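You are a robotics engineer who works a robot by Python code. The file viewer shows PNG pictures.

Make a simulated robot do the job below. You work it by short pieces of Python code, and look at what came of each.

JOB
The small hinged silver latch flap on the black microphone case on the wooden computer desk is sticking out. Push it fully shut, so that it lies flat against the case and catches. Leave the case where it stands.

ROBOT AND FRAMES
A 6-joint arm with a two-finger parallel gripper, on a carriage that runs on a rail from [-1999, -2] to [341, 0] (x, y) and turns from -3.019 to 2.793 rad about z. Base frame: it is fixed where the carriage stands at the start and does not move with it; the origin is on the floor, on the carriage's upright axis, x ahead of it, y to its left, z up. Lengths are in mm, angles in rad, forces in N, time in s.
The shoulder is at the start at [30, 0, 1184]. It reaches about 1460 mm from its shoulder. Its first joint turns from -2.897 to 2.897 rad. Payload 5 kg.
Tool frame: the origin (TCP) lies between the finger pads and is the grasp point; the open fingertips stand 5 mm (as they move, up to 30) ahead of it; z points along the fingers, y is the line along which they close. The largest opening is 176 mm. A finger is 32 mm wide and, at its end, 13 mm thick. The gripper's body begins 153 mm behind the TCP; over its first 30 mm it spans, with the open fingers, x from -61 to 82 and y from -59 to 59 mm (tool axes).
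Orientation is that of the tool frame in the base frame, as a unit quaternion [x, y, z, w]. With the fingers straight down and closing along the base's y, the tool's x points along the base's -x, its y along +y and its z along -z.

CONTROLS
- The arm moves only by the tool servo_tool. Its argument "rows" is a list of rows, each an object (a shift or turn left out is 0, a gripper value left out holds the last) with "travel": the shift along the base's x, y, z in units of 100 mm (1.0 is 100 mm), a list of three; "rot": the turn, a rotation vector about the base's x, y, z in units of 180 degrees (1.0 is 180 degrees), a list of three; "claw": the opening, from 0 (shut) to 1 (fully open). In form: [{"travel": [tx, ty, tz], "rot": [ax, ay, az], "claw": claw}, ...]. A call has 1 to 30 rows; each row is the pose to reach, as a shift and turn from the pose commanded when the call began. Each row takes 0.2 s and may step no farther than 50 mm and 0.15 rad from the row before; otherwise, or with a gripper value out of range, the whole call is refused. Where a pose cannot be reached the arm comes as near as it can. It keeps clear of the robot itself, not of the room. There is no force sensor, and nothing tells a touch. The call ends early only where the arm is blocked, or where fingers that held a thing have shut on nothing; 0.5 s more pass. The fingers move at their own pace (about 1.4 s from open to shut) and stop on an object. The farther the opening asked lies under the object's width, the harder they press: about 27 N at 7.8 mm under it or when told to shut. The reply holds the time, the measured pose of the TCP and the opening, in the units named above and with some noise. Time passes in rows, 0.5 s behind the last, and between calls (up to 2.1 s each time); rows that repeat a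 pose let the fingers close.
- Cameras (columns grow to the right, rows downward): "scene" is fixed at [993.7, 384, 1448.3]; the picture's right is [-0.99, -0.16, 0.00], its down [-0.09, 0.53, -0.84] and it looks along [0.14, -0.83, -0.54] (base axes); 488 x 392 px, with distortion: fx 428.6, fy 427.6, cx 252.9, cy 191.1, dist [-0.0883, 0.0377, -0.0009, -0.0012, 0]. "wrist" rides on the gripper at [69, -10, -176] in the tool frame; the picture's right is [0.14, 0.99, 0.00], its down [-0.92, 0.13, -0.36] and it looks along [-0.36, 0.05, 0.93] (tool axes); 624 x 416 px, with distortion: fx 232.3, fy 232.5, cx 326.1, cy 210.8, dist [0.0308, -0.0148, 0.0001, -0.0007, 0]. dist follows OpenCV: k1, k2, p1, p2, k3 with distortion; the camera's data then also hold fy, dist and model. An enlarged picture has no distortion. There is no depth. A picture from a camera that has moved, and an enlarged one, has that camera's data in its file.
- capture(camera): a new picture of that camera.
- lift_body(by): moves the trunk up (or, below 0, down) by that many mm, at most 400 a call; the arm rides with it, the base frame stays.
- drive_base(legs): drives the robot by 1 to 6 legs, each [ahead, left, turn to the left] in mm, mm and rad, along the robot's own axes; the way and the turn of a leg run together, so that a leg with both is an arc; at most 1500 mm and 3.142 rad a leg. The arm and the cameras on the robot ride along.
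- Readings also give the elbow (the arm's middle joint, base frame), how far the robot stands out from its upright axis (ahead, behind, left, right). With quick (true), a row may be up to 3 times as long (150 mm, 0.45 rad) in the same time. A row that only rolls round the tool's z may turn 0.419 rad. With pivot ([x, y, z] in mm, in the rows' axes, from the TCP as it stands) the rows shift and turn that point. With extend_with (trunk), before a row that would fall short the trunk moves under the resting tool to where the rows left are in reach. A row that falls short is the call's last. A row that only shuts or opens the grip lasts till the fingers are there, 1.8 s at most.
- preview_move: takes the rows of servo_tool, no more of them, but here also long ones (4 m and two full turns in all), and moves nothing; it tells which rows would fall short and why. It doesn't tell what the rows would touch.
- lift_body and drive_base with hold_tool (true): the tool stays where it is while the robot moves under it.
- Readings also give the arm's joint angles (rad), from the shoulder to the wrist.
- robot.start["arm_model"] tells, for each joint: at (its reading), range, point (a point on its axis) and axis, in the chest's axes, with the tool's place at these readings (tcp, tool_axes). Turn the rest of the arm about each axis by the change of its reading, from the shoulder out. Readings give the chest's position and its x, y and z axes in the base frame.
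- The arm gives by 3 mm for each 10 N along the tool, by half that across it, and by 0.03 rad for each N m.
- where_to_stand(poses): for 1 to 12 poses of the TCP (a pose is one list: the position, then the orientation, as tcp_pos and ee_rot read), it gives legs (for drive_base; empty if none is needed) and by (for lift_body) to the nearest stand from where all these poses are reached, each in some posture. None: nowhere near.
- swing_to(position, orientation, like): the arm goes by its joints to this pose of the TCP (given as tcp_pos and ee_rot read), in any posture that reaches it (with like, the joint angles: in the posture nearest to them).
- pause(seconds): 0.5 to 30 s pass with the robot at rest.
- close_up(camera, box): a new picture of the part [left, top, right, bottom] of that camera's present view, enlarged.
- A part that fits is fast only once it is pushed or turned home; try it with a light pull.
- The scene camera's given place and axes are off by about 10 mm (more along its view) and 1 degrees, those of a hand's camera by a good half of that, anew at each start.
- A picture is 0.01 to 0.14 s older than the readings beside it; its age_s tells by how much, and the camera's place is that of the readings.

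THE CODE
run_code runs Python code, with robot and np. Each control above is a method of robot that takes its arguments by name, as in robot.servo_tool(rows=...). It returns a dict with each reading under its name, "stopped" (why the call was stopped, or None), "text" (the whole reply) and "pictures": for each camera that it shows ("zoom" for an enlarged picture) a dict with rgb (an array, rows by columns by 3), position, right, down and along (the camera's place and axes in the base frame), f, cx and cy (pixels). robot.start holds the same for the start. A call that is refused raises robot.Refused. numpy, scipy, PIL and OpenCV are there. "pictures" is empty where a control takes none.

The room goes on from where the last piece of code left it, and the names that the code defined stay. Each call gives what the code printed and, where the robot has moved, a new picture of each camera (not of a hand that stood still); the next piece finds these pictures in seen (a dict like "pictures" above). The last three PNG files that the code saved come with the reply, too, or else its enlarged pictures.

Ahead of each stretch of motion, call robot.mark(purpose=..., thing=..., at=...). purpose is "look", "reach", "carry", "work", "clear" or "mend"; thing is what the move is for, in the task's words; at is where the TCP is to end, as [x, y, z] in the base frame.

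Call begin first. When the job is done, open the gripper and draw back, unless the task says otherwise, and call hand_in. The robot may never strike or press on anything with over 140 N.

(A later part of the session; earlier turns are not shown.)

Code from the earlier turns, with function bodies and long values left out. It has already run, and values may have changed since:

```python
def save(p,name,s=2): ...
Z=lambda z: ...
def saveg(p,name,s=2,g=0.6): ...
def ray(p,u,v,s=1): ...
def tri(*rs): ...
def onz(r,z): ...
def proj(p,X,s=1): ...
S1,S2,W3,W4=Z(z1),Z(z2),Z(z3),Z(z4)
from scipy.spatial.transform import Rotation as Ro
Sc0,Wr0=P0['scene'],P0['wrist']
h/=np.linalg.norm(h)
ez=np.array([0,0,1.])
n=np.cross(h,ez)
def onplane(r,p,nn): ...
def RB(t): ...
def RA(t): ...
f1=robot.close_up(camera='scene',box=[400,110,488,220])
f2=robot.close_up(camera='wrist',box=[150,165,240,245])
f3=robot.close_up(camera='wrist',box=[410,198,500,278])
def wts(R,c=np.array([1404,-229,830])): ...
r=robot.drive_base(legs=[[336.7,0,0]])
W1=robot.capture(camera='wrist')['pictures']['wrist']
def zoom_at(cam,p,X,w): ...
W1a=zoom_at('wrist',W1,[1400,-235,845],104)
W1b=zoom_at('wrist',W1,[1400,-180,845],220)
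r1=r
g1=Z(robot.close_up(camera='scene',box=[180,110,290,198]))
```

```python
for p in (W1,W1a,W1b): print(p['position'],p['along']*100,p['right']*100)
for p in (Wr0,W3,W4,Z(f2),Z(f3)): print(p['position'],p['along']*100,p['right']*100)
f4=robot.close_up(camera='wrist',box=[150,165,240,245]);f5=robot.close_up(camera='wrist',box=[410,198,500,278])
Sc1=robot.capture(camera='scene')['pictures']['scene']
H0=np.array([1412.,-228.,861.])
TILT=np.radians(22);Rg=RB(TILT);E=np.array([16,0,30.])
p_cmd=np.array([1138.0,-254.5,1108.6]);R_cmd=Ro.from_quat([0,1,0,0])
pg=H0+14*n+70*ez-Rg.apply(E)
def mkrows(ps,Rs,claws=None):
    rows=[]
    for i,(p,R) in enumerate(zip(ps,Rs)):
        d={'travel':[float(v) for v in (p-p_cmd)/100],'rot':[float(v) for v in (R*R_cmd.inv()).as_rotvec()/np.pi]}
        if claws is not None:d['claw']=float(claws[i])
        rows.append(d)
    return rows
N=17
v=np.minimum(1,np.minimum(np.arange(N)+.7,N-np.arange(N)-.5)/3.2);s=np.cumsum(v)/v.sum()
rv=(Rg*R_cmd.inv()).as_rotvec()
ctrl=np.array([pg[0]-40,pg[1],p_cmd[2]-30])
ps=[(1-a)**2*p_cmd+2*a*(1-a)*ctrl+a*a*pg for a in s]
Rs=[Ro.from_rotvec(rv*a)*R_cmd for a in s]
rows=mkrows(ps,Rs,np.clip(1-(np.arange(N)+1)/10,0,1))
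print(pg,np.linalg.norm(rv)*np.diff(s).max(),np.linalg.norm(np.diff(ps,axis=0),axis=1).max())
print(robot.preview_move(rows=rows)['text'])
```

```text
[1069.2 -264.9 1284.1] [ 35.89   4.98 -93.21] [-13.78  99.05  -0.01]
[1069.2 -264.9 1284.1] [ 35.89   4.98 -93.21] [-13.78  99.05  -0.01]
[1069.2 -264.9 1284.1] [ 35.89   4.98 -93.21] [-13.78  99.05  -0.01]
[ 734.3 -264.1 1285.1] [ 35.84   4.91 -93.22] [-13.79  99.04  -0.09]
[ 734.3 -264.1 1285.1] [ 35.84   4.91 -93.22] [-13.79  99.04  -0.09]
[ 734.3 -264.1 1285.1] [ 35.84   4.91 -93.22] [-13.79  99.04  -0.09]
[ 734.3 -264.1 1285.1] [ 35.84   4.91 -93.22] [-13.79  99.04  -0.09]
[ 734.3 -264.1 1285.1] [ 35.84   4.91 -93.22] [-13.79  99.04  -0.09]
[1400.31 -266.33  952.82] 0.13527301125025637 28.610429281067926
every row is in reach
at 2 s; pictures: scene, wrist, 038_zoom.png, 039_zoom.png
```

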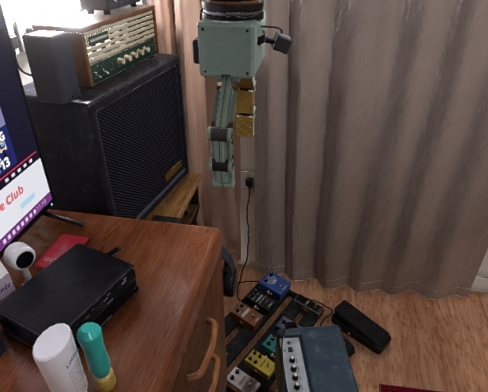

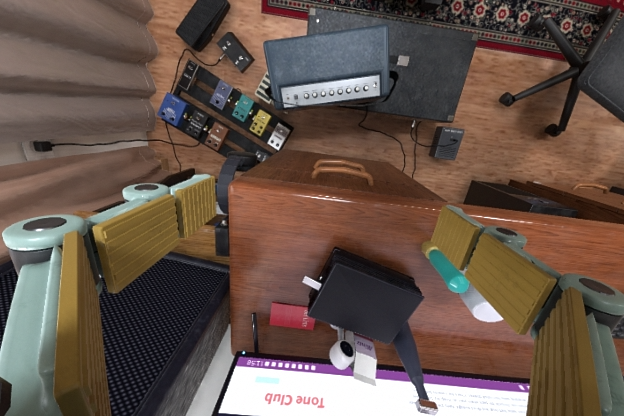

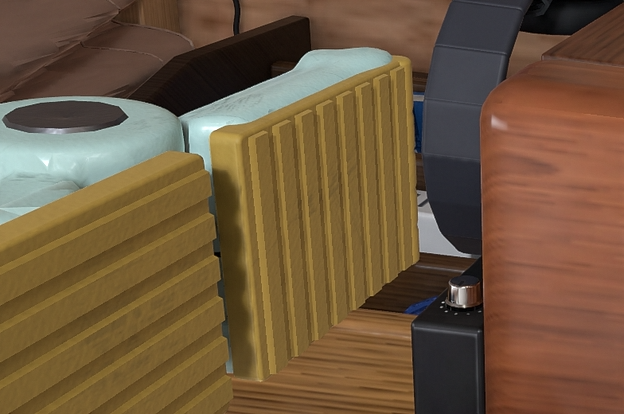

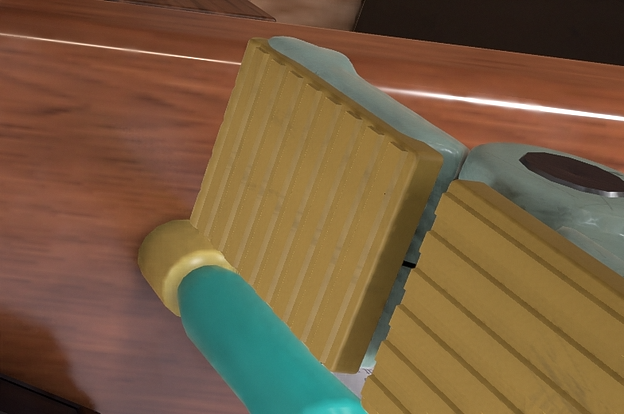

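```python
robot.mark(purpose='reach',thing='silver latch flap on the black microphone case',at=[float(v) for v in pg])
r2=robot.servo_tool(rows=rows);print(r2['text'])
p_cmd=pg.copy();R_cmd=Rg
```

```text
time: 6.3
tcp_pos: [1402.8, -266.2, 952.2]
ee_rot: [0.788, 0.585, 0.154, -0.112]
width: 0.0
joint angles: [0.37, 1.175, 0.0, 0.777, 0.407, 1.244, 1.354]
elbow: [942.7, -222.9, 1394.9]
joints allow a turn about the tool's z of: [1.571, -4.363]
trunk travel left (down, up): [-151.0, 199.0]
robot x, y, heading: [338.5, -1.5, -0.003]
stands out: [1115.0, 2566.0, 374.0, 456.0]
chest position: [336.1, -1.3, 1184.6]
chest axes: [[1.0, 0.0, 0.0], [0.0, 1.0, 0.0], [0.0, 0.0, 1.0]]
at 6 s; pictures: scene, wrist
```

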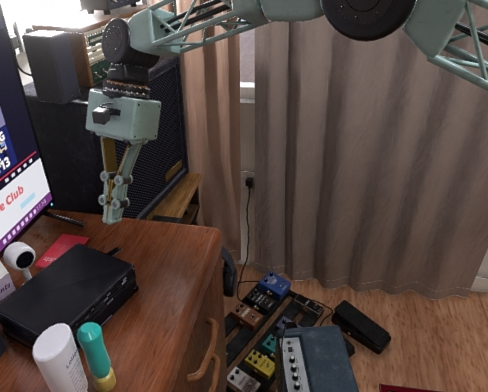

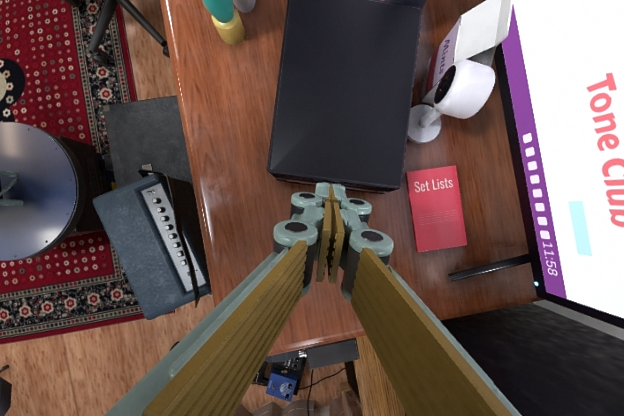

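```python
W2=seen['wrist'];Sc2=seen['scene']
W2a=Z(robot.close_up(camera='wrist',box=[260,135,410,235]))
W2b=Z(robot.close_up(camera='wrist',box=[300,168,360,208]))
S2a=Z(robot.close_up(camera='scene',box=[62,195,162,275]))
saveg(W2a,'a.png');saveg(W2b,'b.png');saveg(S2a,'c.png',3)
print(W2['position'],W2a['position'],Rg.as_quat())
```

```text
[1392.1 -266.5 1142. ] [1392.1 -266.5 1142. ] [ 0.79  0.58  0.15 -0.11]
at 6 s; pictures: a.png, b.png, c.png
```

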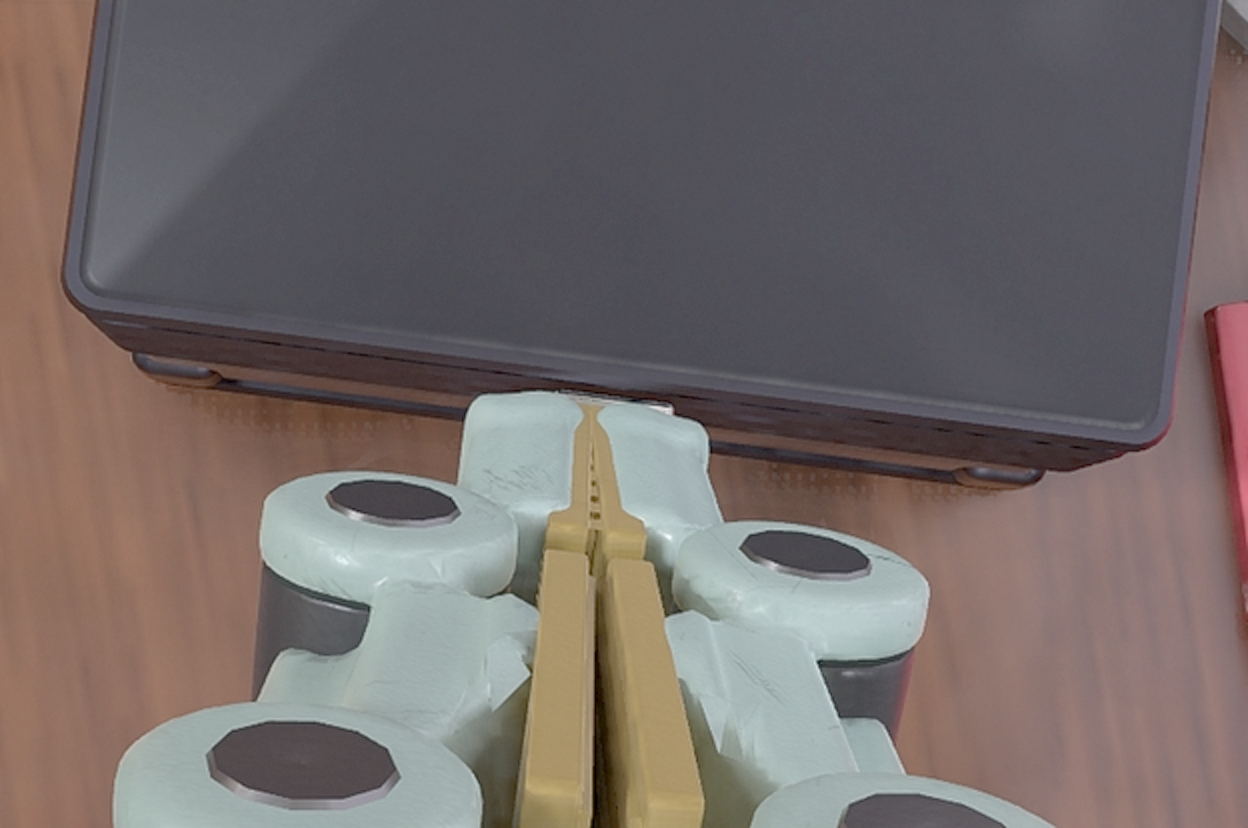

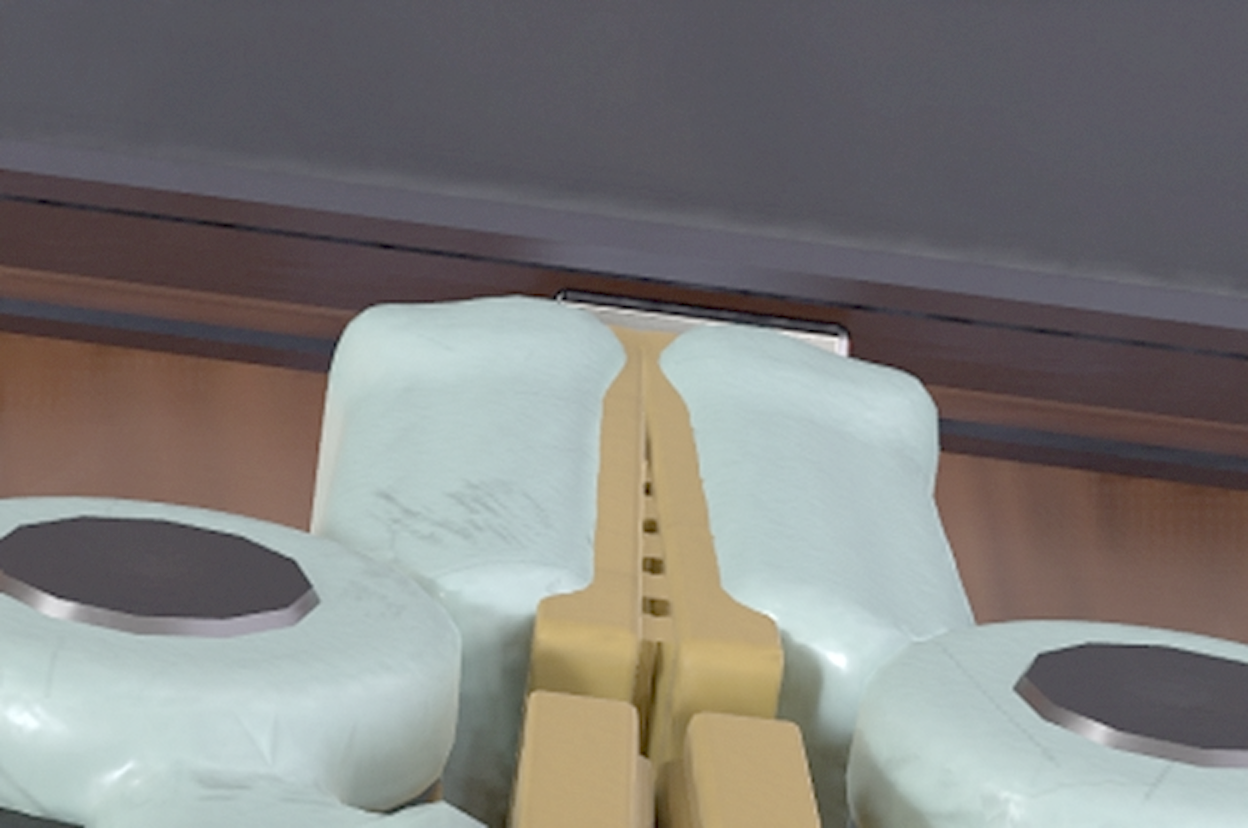

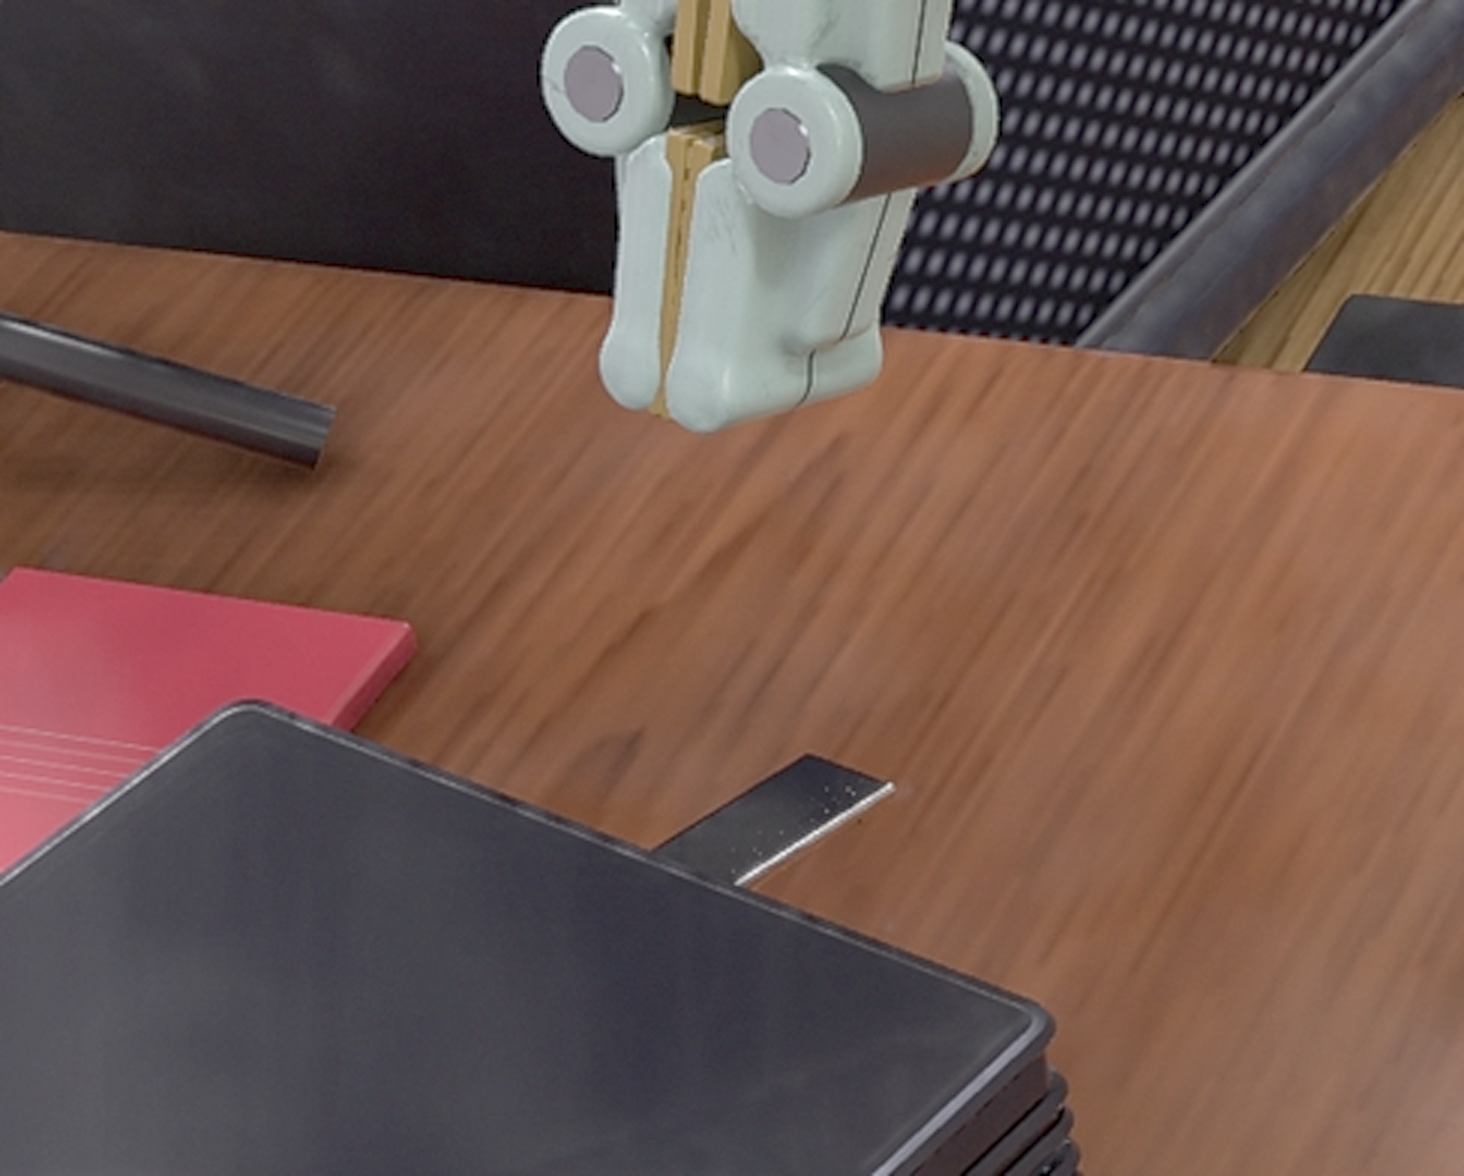

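```python
W2c=Z(robot.close_up(camera='wrist',box=[370,155,565,295]))
W2d=Z(robot.close_up(camera='wrist',box=[255,160,315,200]))
W2e=Z(robot.close_up(camera='wrist',box=[360,160,420,200]))
saveg(W2c,'a.png');saveg(W2d,'b.png');saveg(W2e,'c.png')
```

```text
at 6 s; pictures: a.png, b.png, c.png
```

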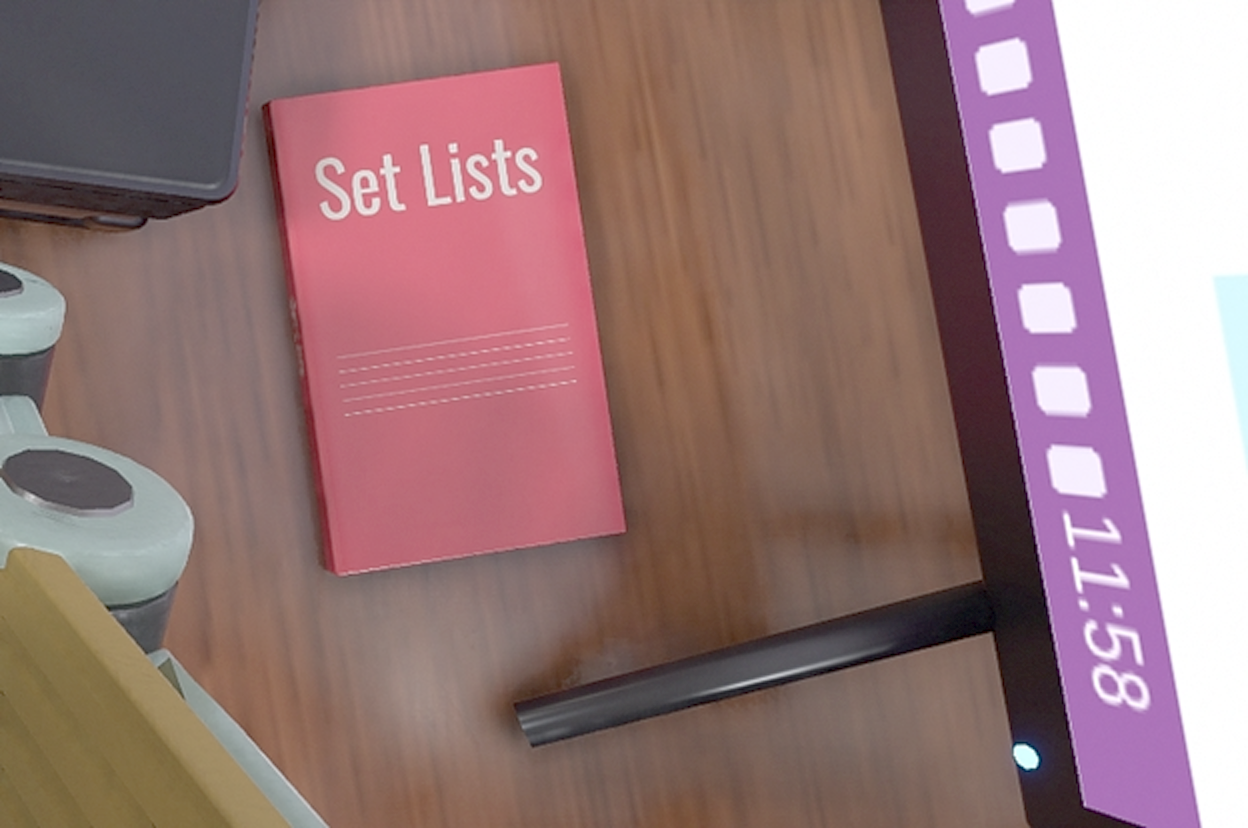

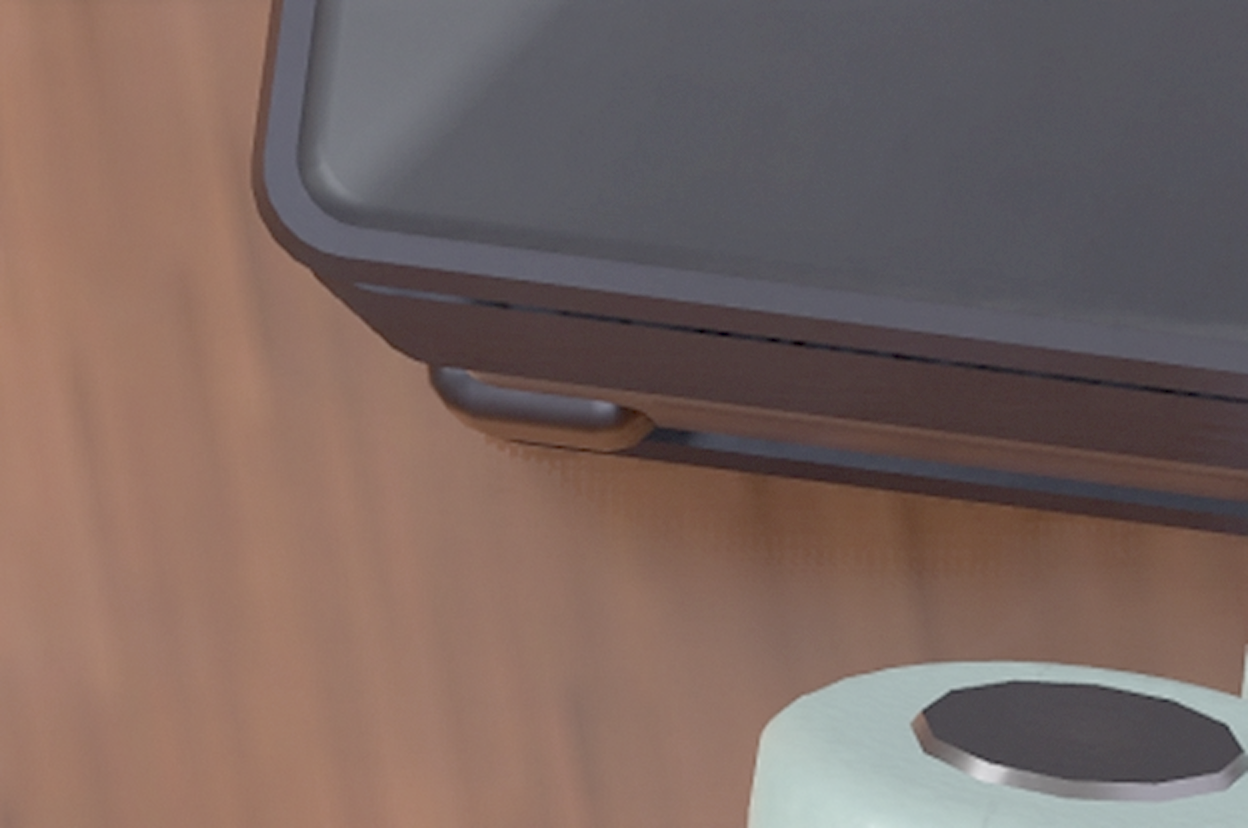

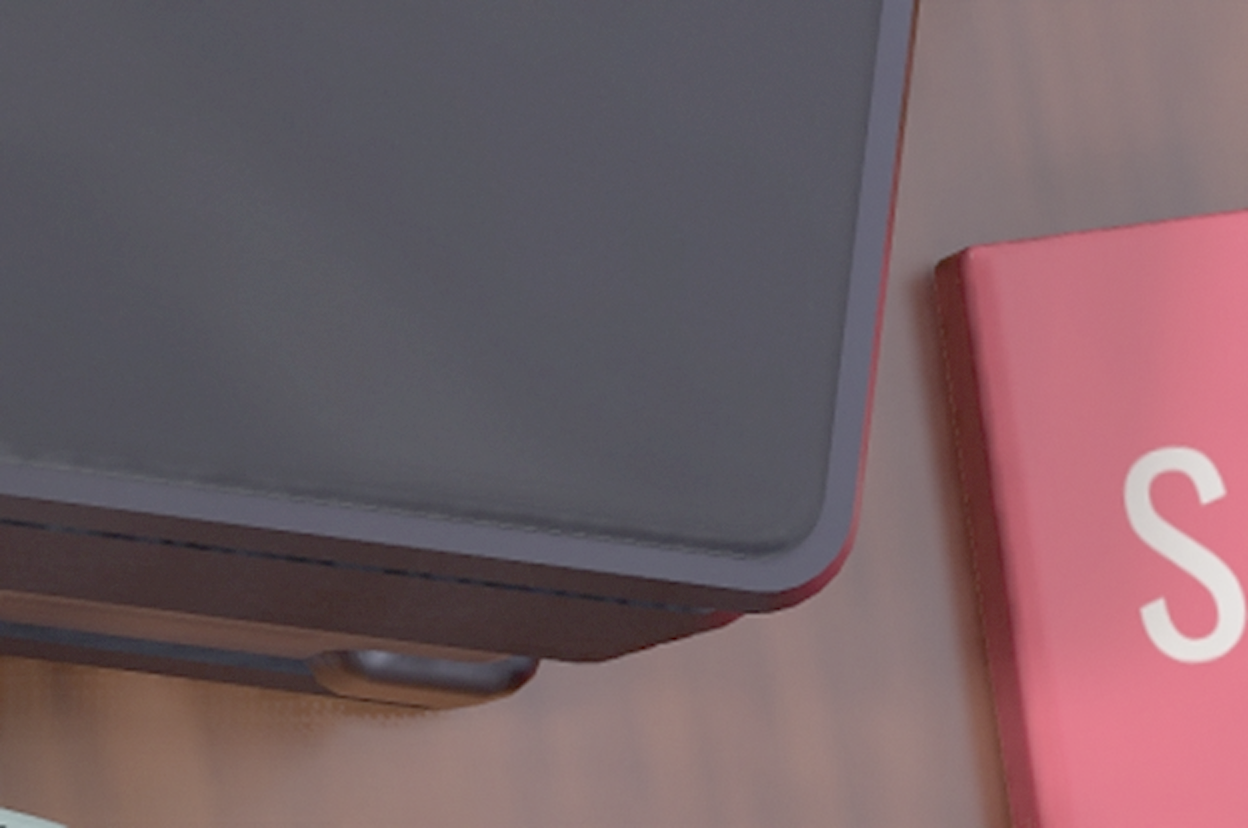

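```python
from scipy.optimize import least_squares
def camR(p): return Ro.from_matrix(np.c_[p['right'],p['down'],p['along']])
reads=[robot.start,r1,r2];wv=[Wr0,W1,W2]
for rr,w in zip(reads,wv):
    R=Ro.from_quat(rr['ee_rot']);print(R.inv().apply(w['position']-np.array(rr['tcp_pos'])),(R.inv()*camR(w)).as_rotvec()*1000)
Rtc=Ro.concatenate([Ro.from_quat(rr['ee_rot']).inv()*camR(w) for rr,w in zip(reads,wv)]).mean()
ttc=np.array([69,-10,-176.])
def nrm(p,u,v,s):
    o,d=ray(p,u,v,s);c=np.array([d@p['right'],d@p['down'],d@p['along']]);return c/np.linalg.norm(c)
obs=[]
def ob(name,cam,k,p,u,v,s,sig=0.0007): obs.append((name,cam,k,nrm(p,u,v,s),sig))
ob('tipN','w',0,W4,338,340,2);ob('tipN','w',1,W1a,458,411,2);ob('tipN','s',0,S2a,892,785,3)
ob('tipF','w',0,W4,278,444,2);ob('tipF','w',1,W1a,423,481,2);ob('tipF','s',0,S2a,808,754,3)
ob('hN','w',0,W4,717,528,2);ob('hN','w',1,W1a,655,511,2);ob('hN','w',2,W2b,561,297,2)
ob('hF','w',0,W4,647,637,2);ob('hF','w',1,W1a,618,577,2);ob('hF','w',2,W2b,846,333,2)
ob('cN','w',0,W4,1030,217,2);ob('cN','w',1,W1a,832,268,2);ob('cN','w',2,W2d,315,207,2);ob('cN','s',0,S2a,1033,1019,3)
ob('cF','w',0,W3,251,722,2,.0012);ob('cF','w',1,W1b,434,620,2,.002);ob('cF','w',2,W2e,805,542,2);ob('cF','s',0,S2a,246,703,3)
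ob('b1','w',1,W1a,60,727,2,.001);ob('b1','w',2,W2c,337,574,2,.001);ob('b1','s',0,S2a,409,623,3)
ob('b2','w',1,W1b,213,673,2,.001);ob('b2','w',2,W2c,625,531,2,.001);ob('b2','s',0,S2a,13,567,3)
ob('b3','w',1,W1b,461,703,2,.001);ob('b3','w',2,W2c,559,63,2,.001);ob('b3','s',0,S1,224,271,2)
ob('led','w',2,W2c,1026,756,2,.001);ob('led','w',1,W1,487,705,2,.002);ob('led','s',0,Sc0,155,613,3,.0015)
ob('stud','w',0,W4,702,285,2);ob('stud','w',1,W1a,636,455,2)
ob('bot','w',0,W3,466,158,2,.002);ob('bot','w',1,W1a,817,56,2,.002);ob('bot','s',0,S1,843,408,2,.002);ob('bot','w',2,W2d,490,428,2,.003)
ob('T_k1','w',2,W2a,393,499,2,.001);ob('T_k1','s',2,S2a,778,146,3)
ob('T_k2','w',2,W2a,805,551,2,.001);ob('T_k2','s',2,S2a,591,82,3)
ob('T_tip','w',2,W2b,645,328,2,.001);ob('T_tip','s',2,S2a,657,415,3)
ob('T_oL+','w',0,Z(f2),818,115,2,.001);ob('T_oL+','s',0,Z(f1),413,304,2);ob('T_oL+','s',1,g1,648,244,2)
ob('T_oL-','w',0,Z(f2),838,522,2,.001);ob('T_oL-','s',0,Z(f1),286,295,2);ob('T_oL-','s',1,g1,504,234,2)
ob('T_oR+','w',0,Z(f3),499,76,2,.001);ob('T_oR-','w',0,Z(f3),380,441,2,.001)
def BA(verbose=True):
    names=sorted({o[0] for o in obs});nv=len(wv)
    T0=[(camR(w)*Rtc.inv(),w['position']-(camR(w)*Rtc.inv()).apply(ttc)) for w in wv]
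    def unpack(x):
        he=(Ro.from_rotvec(x[0:3])*Rtc,ttc+x[3:6]);sc=(Ro.from_rotvec(x[6:9])*camR(Sc0),Sc0['position']+x[9:12])
        T=[(Ro.from_rotvec(x[12+6*k:15+6*k])*T0[k][0],T0[k][1]+x[15+6*k:18+6*k]) for k in range(nv)]
        P={nm:x[12+6*nv+3*i:15+6*nv+3*i] for i,nm in enumerate(names)}
        return he,sc,T,P
    def res(x):
        he,sc,T,P=unpack(x);out=[]
        for nm,cam,k,d,sig in obs:
            X=P[nm];tool=nm.startswith('T_')
            if cam=='w':
                if not tool:X=T[k][0].inv().apply(X-T[k][1])
                c=he[0].inv().apply(X-he[1])
            else:
                if tool:X=T[k][0].apply(X)+T[k][1]
                c=sc[0].inv().apply(X-sc[1])
            out+=list((c/np.linalg.norm(c)-d)/sig)
        out+=list(x[0:3]/.008)+list(x[3:6]/4)+list(x[6:9]/.015)+list(x[9:12]/10)
        for k in range(nv):out+=list(x[12+6*k:15+6*k]/.002)+list(x[15+6*k:18+6*k]/.7)
        a,b,c,d=P['T_oL+'],P['T_oL-'],P['T_oR+'],P['T_oR-']
        out+=list((a*[-1,1,1]-b)/.3)+list((a*[1,-1,1]-c)/.3)+list((a*[-1,-1,1]-d)/.3)+[(a[1]+88)/.7,(a[2]-5)/1]
        out+=list((P['T_k1']*[1,-1,1]-P['T_k2'])/.4)+[P['T_tip'][1]/.3,(P['T_tip'][0]-a[0])/.4]
        return np.array(out)
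    x0=np.r_[np.zeros(12+6*nv),np.concatenate([[0,0,0] if nm.startswith('T_') else [1420,-250,850] for nm in names])]
    sol=least_squares(res,x0,x_scale='jac');he,sc,T,P=unpack(sol.x)
    if verbose:
        print('cost',sol.cost,len(sol.fun),'he',sol.x[:3]*1000,sol.x[3:6],'sc',sol.x[6:9]*1000,sol.x[9:12])
        for k in range(nv):print('view',k,T[k][1],sol.x[12+6*k:15+6*k]*1000,sol.x[15+6*k:18+6*k])
        for nm in names:print(nm,P[nm])
    return he,sc,T,P
he,sc,T,P=BA()
```

```text
[  67.1  -10.1 -176.1] [-303.72 -265.62 1414.68]
[  69.55  -10.2  -175.76] [-306.15 -267.08 1414.64]
[  67.85   -9.46 -177.33] [-302.63 -264.4  1415.33]
cost 12.096833686946505 202 he [1.38 1.06 7.8 ] [-3.41 -0.14  7.92] sc [5.02 5.99 1.75] [ 6.67  8.65 14.14]
view 0 [ 803.22 -254.23 1108.73] [-0.41  0.48 -0.7 ] [-0.03 -0.09 -0.35]
view 1 [1138.51 -254.9  1108.64] [-0.18 -0.49  0.16] [ 0.29 -0.1   0.53]
view 2 [1402.61 -267.36  952.76] [ 0.05 -0.22  0.2 ] [-0.29  0.14 -0.25]
T_k1 [ 17.32 -17.06 -17.78]
T_k2 [ 17.31  17.01 -17.82]
T_oL+ [ 15.92 -88.37   4.65]
T_oL- [-16.06 -88.28   4.65]
T_oR+ [15.82 88.27  4.67]
T_oR- [-15.8   88.38   4.7 ]
T_tip [15.81  0.21 27.52]
b1 [1533.41 -348.85  793.05]
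b2 [1609.14 -351.65  792.82]
b3 [1612.82 -231.44  793.11]
bot [1348.29 -208.63  788.47]
cF [1496.26 -251.5   860.2 ]
cN [1349.68 -207.58  859.91]
hF [1429.65 -236.34  849.92]
hN [1413.39 -231.37  849.83]
led [1660.33 -405.38  839.95]
stud [1425.73 -234.18  818.31]
tipF [1418.27 -275.02  842.43]
tipN [1401.72 -270.1   842.57]
at 6 s; pictures: none, as the robot has not moved
```

```python
Hh=(P['hN']+P['hF'])/2
def loc(X):d=X-Hh;return np.array([d@h,d@n,d[2]])
def glob(l):return Hh+l[0]*h+l[1]*n+l[2]*ez
tipw=T[2][0].apply(P['T_tip'])+T[2][1];l0=loc(tipw);print('tip',l0)
for k in ('tipN','tipF','stud','cN','cF','bot'):print(k,loc(P[k]))
Rr=31.
arc=lambda a:np.array([0,Rr*np.cos(np.radians(a))+1.2*np.sin(np.radians(a)),-1.2-Rr*np.sin(np.radians(a))+1.2*np.cos(np.radians(a))])
a0=arc(0);c1=np.array([0,31,40.])
L=[(1-a)**2*l0+2*a*(1-a)*c1+a*a*a0 for a in (.08,.25,.47,.67,.82,.92,1)]+[arc(a) for a in (10,20,30,40,49,57,63,66)]
ps=[p_cmd+glob(l)-tipw for l in L]
rows=mkrows(ps,[R_cmd]*len(ps));print(np.array(L))
print(robot.preview_move(rows=rows)['text'])
```

```text
tip [-8.07 12.57 83.32]
tipN [-8.37 40.45 -7.31]
tipF [ 8.89 40.32 -7.45]
stud [  4.12  -0.92 -31.57]
cN [-76.38  -4.18  10.03]
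cF [76.63 -4.92 10.33]
bot [-77.41  -2.77 -61.4 ]
[[ -6.83  15.4   76.41]
 [ -4.54  20.63  61.87]
 [ -2.27  25.82  43.33]
 [ -0.88  28.99  26.76]
 [ -0.26  30.4   14.51]
 [ -0.05  30.88   6.42]
 [  0.    31.     0.  ]
 [  0.    30.74  -5.4 ]
 [  0.    29.54 -10.67]
 [  0.    27.45 -15.66]
 [  0.    24.52 -20.21]
 [  0.    21.24 -23.81]
 [  0.    17.89 -26.55]
 [  0.    15.14 -28.28]
 [  0.    13.71 -29.03]]
every row is in reach
at 6 s; pictures: scene, wrist
```

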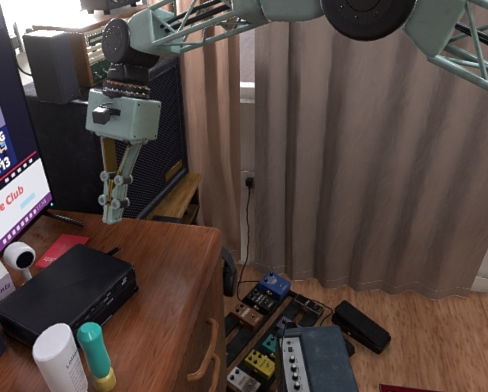

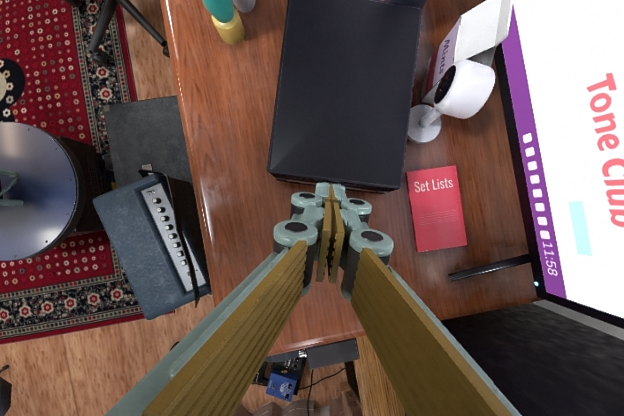

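```python
robot.mark(purpose='work',thing='silver latch flap on the black microphone case',at=[float(v) for v in ps[-1]])
r3=robot.servo_tool(rows=rows);print(r3['text']);p_cmd=ps[-1].copy()
W3f=robot.capture(camera='wrist')['pictures']['wrist']
W3a=Z(robot.close_up(camera='wrist',box=[205,90,475,270]))
W3b=Z(robot.close_up(camera='wrist',box=[290,152,374,208]))
S3a=Z(robot.close_up(camera='scene',box=[62,195,162,275]))
saveg(W3a,'a.png');saveg(W3b,'b.png');saveg(S3a,'c.png',3)
```

```text
time: 9.8
tcp_pos: [1408.9, -269.0, 841.9]
ee_rot: [0.788, 0.585, 0.154, -0.114]
width: 0.0
joint angles: [0.368, 1.293, 0.0, 0.738, 0.419, 1.171, 1.321]
elbow: [961.1, -228.6, 1319.1]
joints allow a turn about the tool's z of: [1.571, -4.189]
trunk travel left (down, up): [-151.0, 199.0]
robot x, y, heading: [338.5, -1.5, -0.003]
stands out: [1123.0, 2566.0, 374.0, 459.0]
chest position: [336.3, 0.8, 1183.7]
chest axes: [[1.0, 0.0001, 0.0], [-0.0001, 1.0, 0.0], [0.0, 0.0, 1.0]]
at 10 s; pictures: scene, wrist, a.png, b.png, c.png
```

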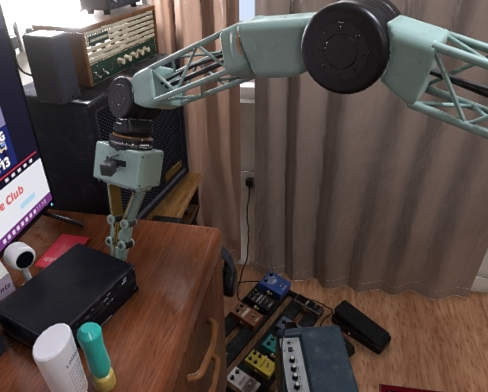

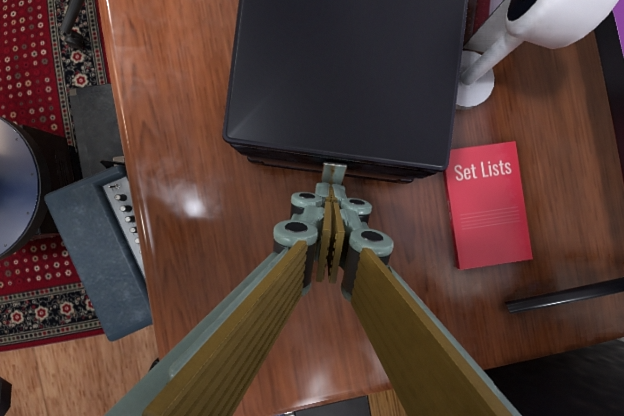

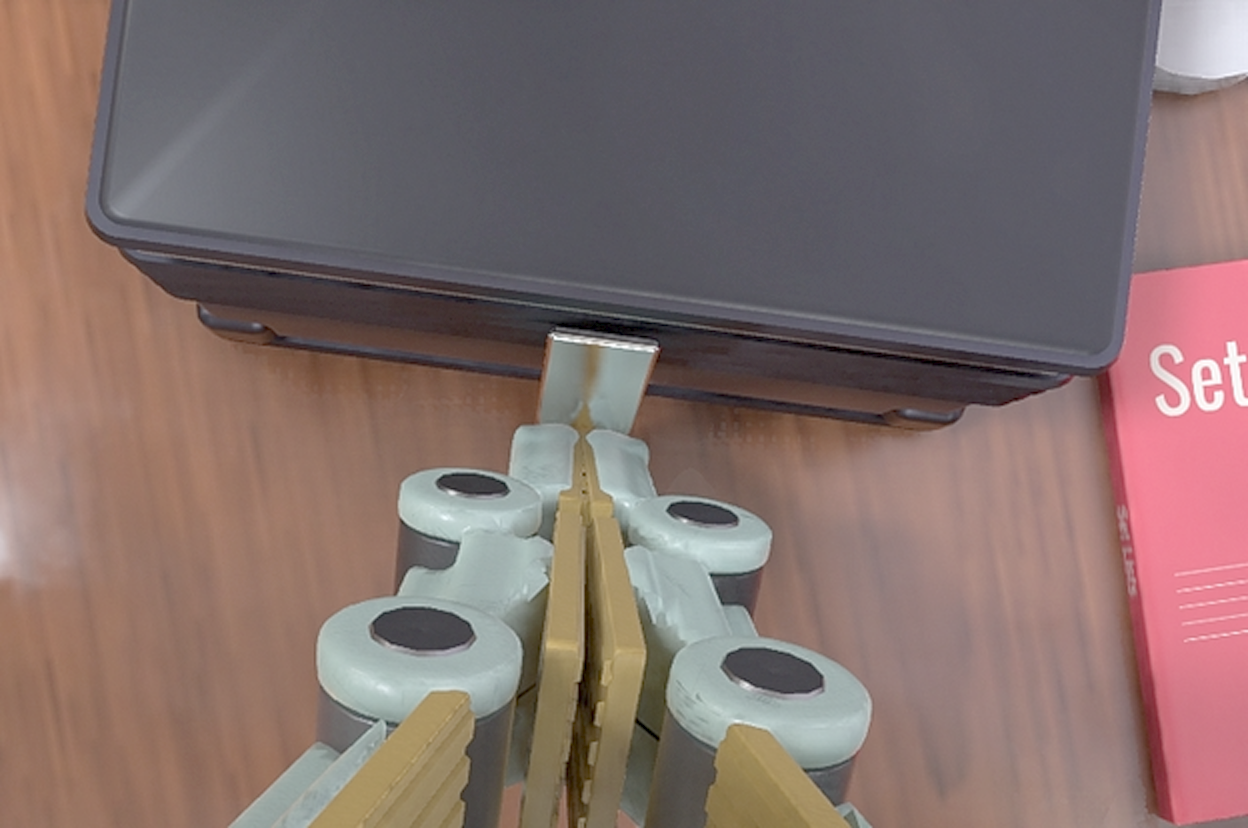

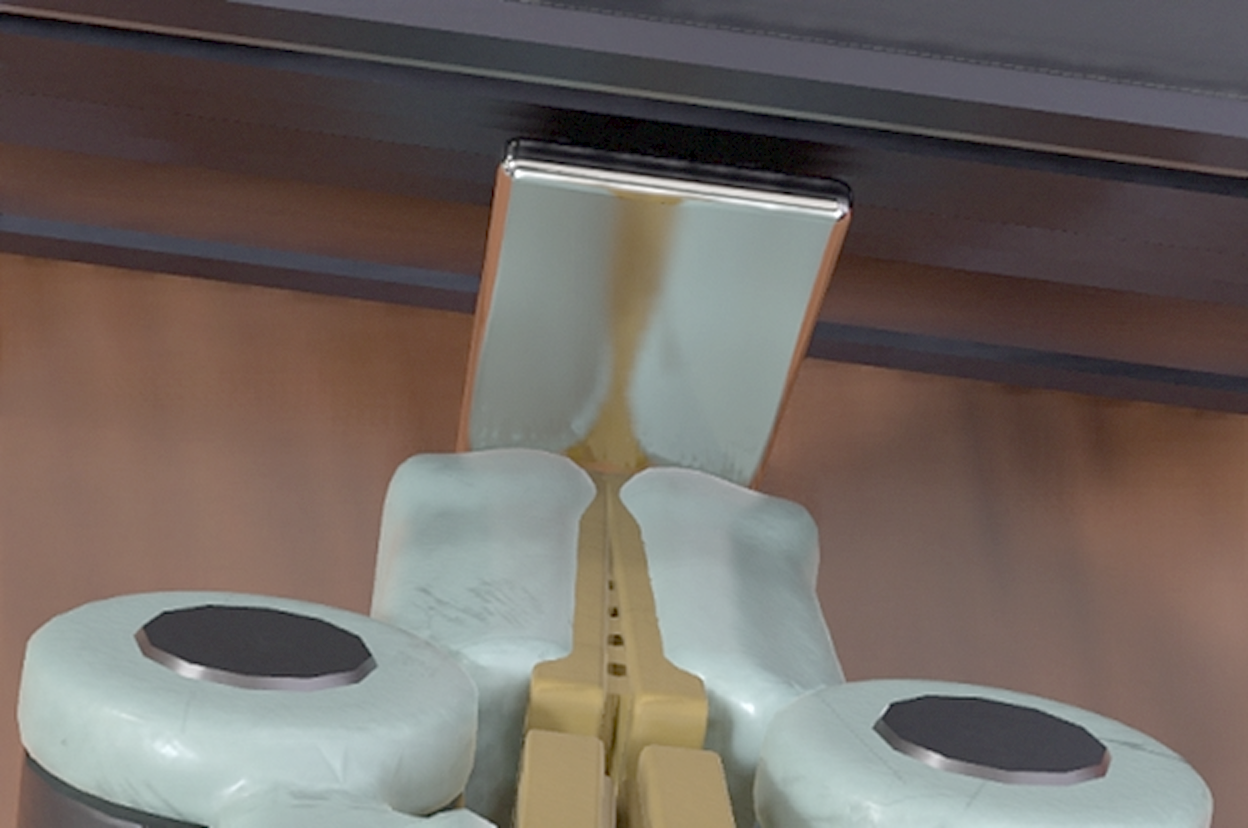

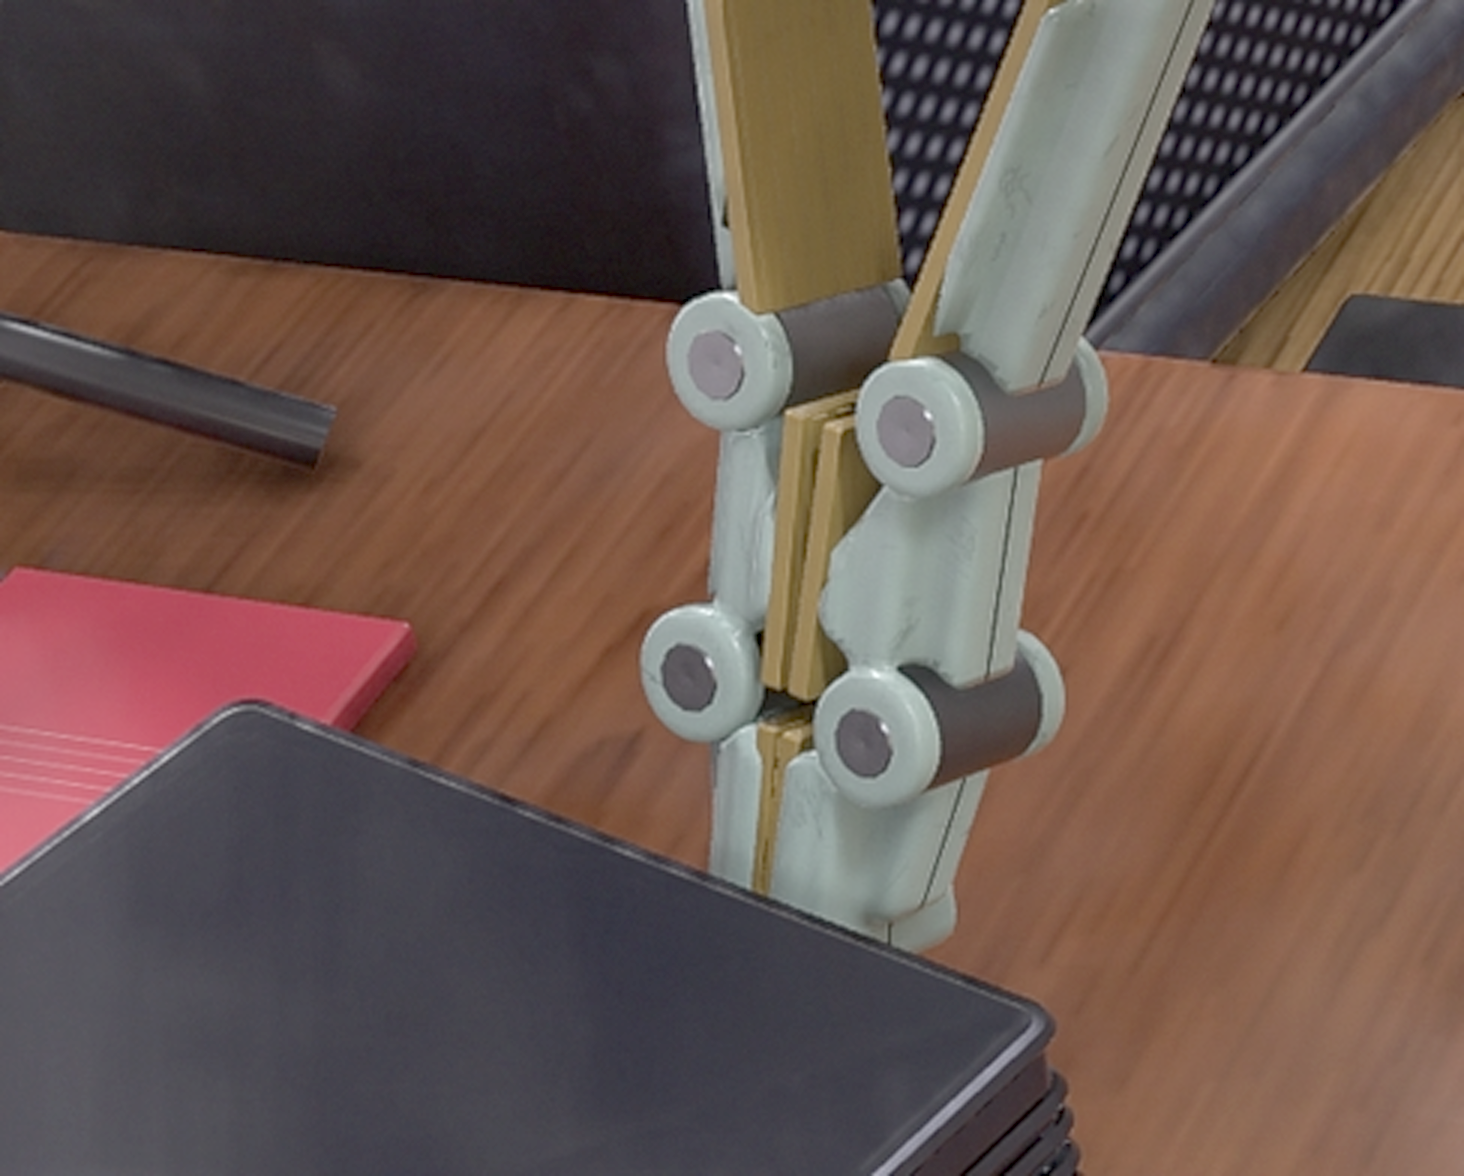

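```python
wv.append(W3f)
ob('cN','w',3,W3a,107,217,2,.001);ob('cF','w',3,W3a,1104,351,2,.001)
ob('b1','w',3,W3f,459.5,269,1,.003);ob('b2','w',3,W3f,532.5,259.5,1,.003);ob('b3','w',3,W3f,515,141,1,.003)
ob('T_k1','s',3,S3a,862,742,3);ob('T_k2','s',3,S3a,688,678,3)
ob('T_k3','s',3,S3a,905,431,3);ob('T_k4','s',3,S3a,715,365,3)
ob('T_k3','w',3,W3a,423,628,2,.001);ob('T_k4','w',3,W3a,772,670,2,.001)
he,sc,T,P=BA()
def wray(Tk,p,u,v,s):
    return Tk[0].apply(he[1])+Tk[1],(Tk[0]*he[0]).apply(nrm(p,u,v,s))
Hh=(P['hN']+P['hF'])/2
tipw=T[3][0].apply(P['T_tip'])+T[3][1];print('tip',loc(tipw),'cam',loc(T[3][0].apply(he[1])+T[3][1]))
for nm,u,v,z in (('outer top edge',675,190,-.6),('inner top edge',680,158,-1.8),('outer L',508,168,-.6),('outer R',842,211,-.6),('rim',690,68,9),('rib top',688,101,-4),('rib bottom',470,208,-24),('base',470,312,-61)):
    print(nm,loc(onz(wray(T[3],W3b,u,v,2),Hh[2]+z)))
```

```text
cost 13.759193269974931 241 he [2.   1.49 7.88] [-3.38 -0.04  7.6 ] sc [3.35 6.3  1.73] [ 6.76  9.14 12.86]
view 0 [ 803.19 -254.2  1108.72] [-0.37  0.55 -0.69] [-0.06 -0.06 -0.36]
view 1 [1138.47 -254.87 1108.56] [-0.13 -0.34  0.06] [ 0.25 -0.06  0.44]
view 2 [1402.45 -267.6   952.6 ] [ 0.01  0.26 -0.4 ] [-0.45 -0.1  -0.41]
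view 3 [1409.98 -270.04  841.24] [-0.04 -0.15  0.88] [0.23 0.18 0.26]
T_k1 [ 17.26 -17.08 -17.56]
T_k2 [ 17.24  17.1  -17.56]
T_k3 [ 17.03 -18.28 -67.5 ]
T_k4 [ 16.87  18.53 -67.24]
T_oL+ [ 15.94 -88.5    4.64]
T_oL- [-16.08 -88.42   4.64]
T_oR+ [15.85 88.4   4.67]
T_oR- [-15.81  88.5    4.7 ]
T_tip [15.84  0.21 27.57]
b1 [1532.98 -349.    793.15]
b2 [1608.62 -351.91  793.03]
b3 [1612.41 -231.65  793.15]
bot [1347.96 -208.79  788.53]
cF [1496.08 -251.75  859.9 ]
cN [1349.48 -207.68  859.84]
hF [1429.43 -236.51  849.85]
hN [1413.16 -231.54  849.77]
led [1659.74 -405.54  840.08]
stud [1425.48 -234.36  818.24]
tipF [1417.94 -275.19  842.47]
tipN [1401.4  -270.27  842.61]
tip [ -0.14  12.74 -28.21] cam [-10.72  39.93 172.14]
outer top edge [-0.   2.  -0.6]
inner top edge [ 0.12  0.09 -1.8 ]
outer L [-8.5   2.03 -0.6 ]
outer R [ 8.53  1.92 -0.6 ]
rim [-0.61 -1.78  9.  ]
rib top [ 0.31 -3.4  -4.  ]
rib bottom [-10.07  -0.54 -24.  ]
base [ -9.07  -1.15 -61.  ]
at 10 s; pictures: none, as the robot has not moved
```

```python
l0=loc(tipw)
L=[np.array([l0[0],a,b]) for a,b in ((10.5,-29.5),(8,-30.7),(5.8,-31.4),(4,-31.8),(2.7,-32),(1.7,-32))]
ps=[p_cmd+glob(l)-tipw for l in L]
robot.mark(purpose='work',thing='silver latch flap on the black microphone case',at=[float(v) for v in ps[-1]])
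r4=robot.servo_tool(rows=mkrows(ps,[R_cmd]*len(ps)));print(r4['text']);p_cmd=ps[-1].copy()
def look():
    f=robot.capture(camera='wrist')['pictures']['wrist']
    a=Z(robot.close_up(camera='wrist',box=[205,90,475,270]))
    b=Z(robot.close_up(camera='wrist',box=[300,160,360,200]))
    c=Z(robot.close_up(camera='scene',box=[62,195,162,275]))
    saveg(a,'a.png');saveg(b,'b.png');saveg(c,'c.png',3);return f,a,b,c
W4f,W4a,W4b,S4a=look()
```

```text
time: 11.2
tcp_pos: [1411.9, -261.2, 836.8]
ee_rot: [0.788, 0.585, 0.154, -0.114]
width: 0.0
joint angles: [0.36, 1.297, 0.0, 0.742, 0.419, 1.161, 1.326]
elbow: [967.0, -225.8, 1316.4]
joints allow a turn about the tool's z of: [1.571, -4.189]
trunk travel left (down, up): [-151.0, 199.0]
robot x, y, heading: [338.5, -1.5, -0.003]
stands out: [1125.0, 2566.0, 374.0, 449.0]
chest position: [336.1, 0.8, 1183.7]
chest axes: [[1.0, -0.0002, 0.0001], [0.0002, 1.0, 0.0], [-0.0001, 0.0, 1.0]]
at 11 s; pictures: scene, wrist, a.png, b.png, c.png
```

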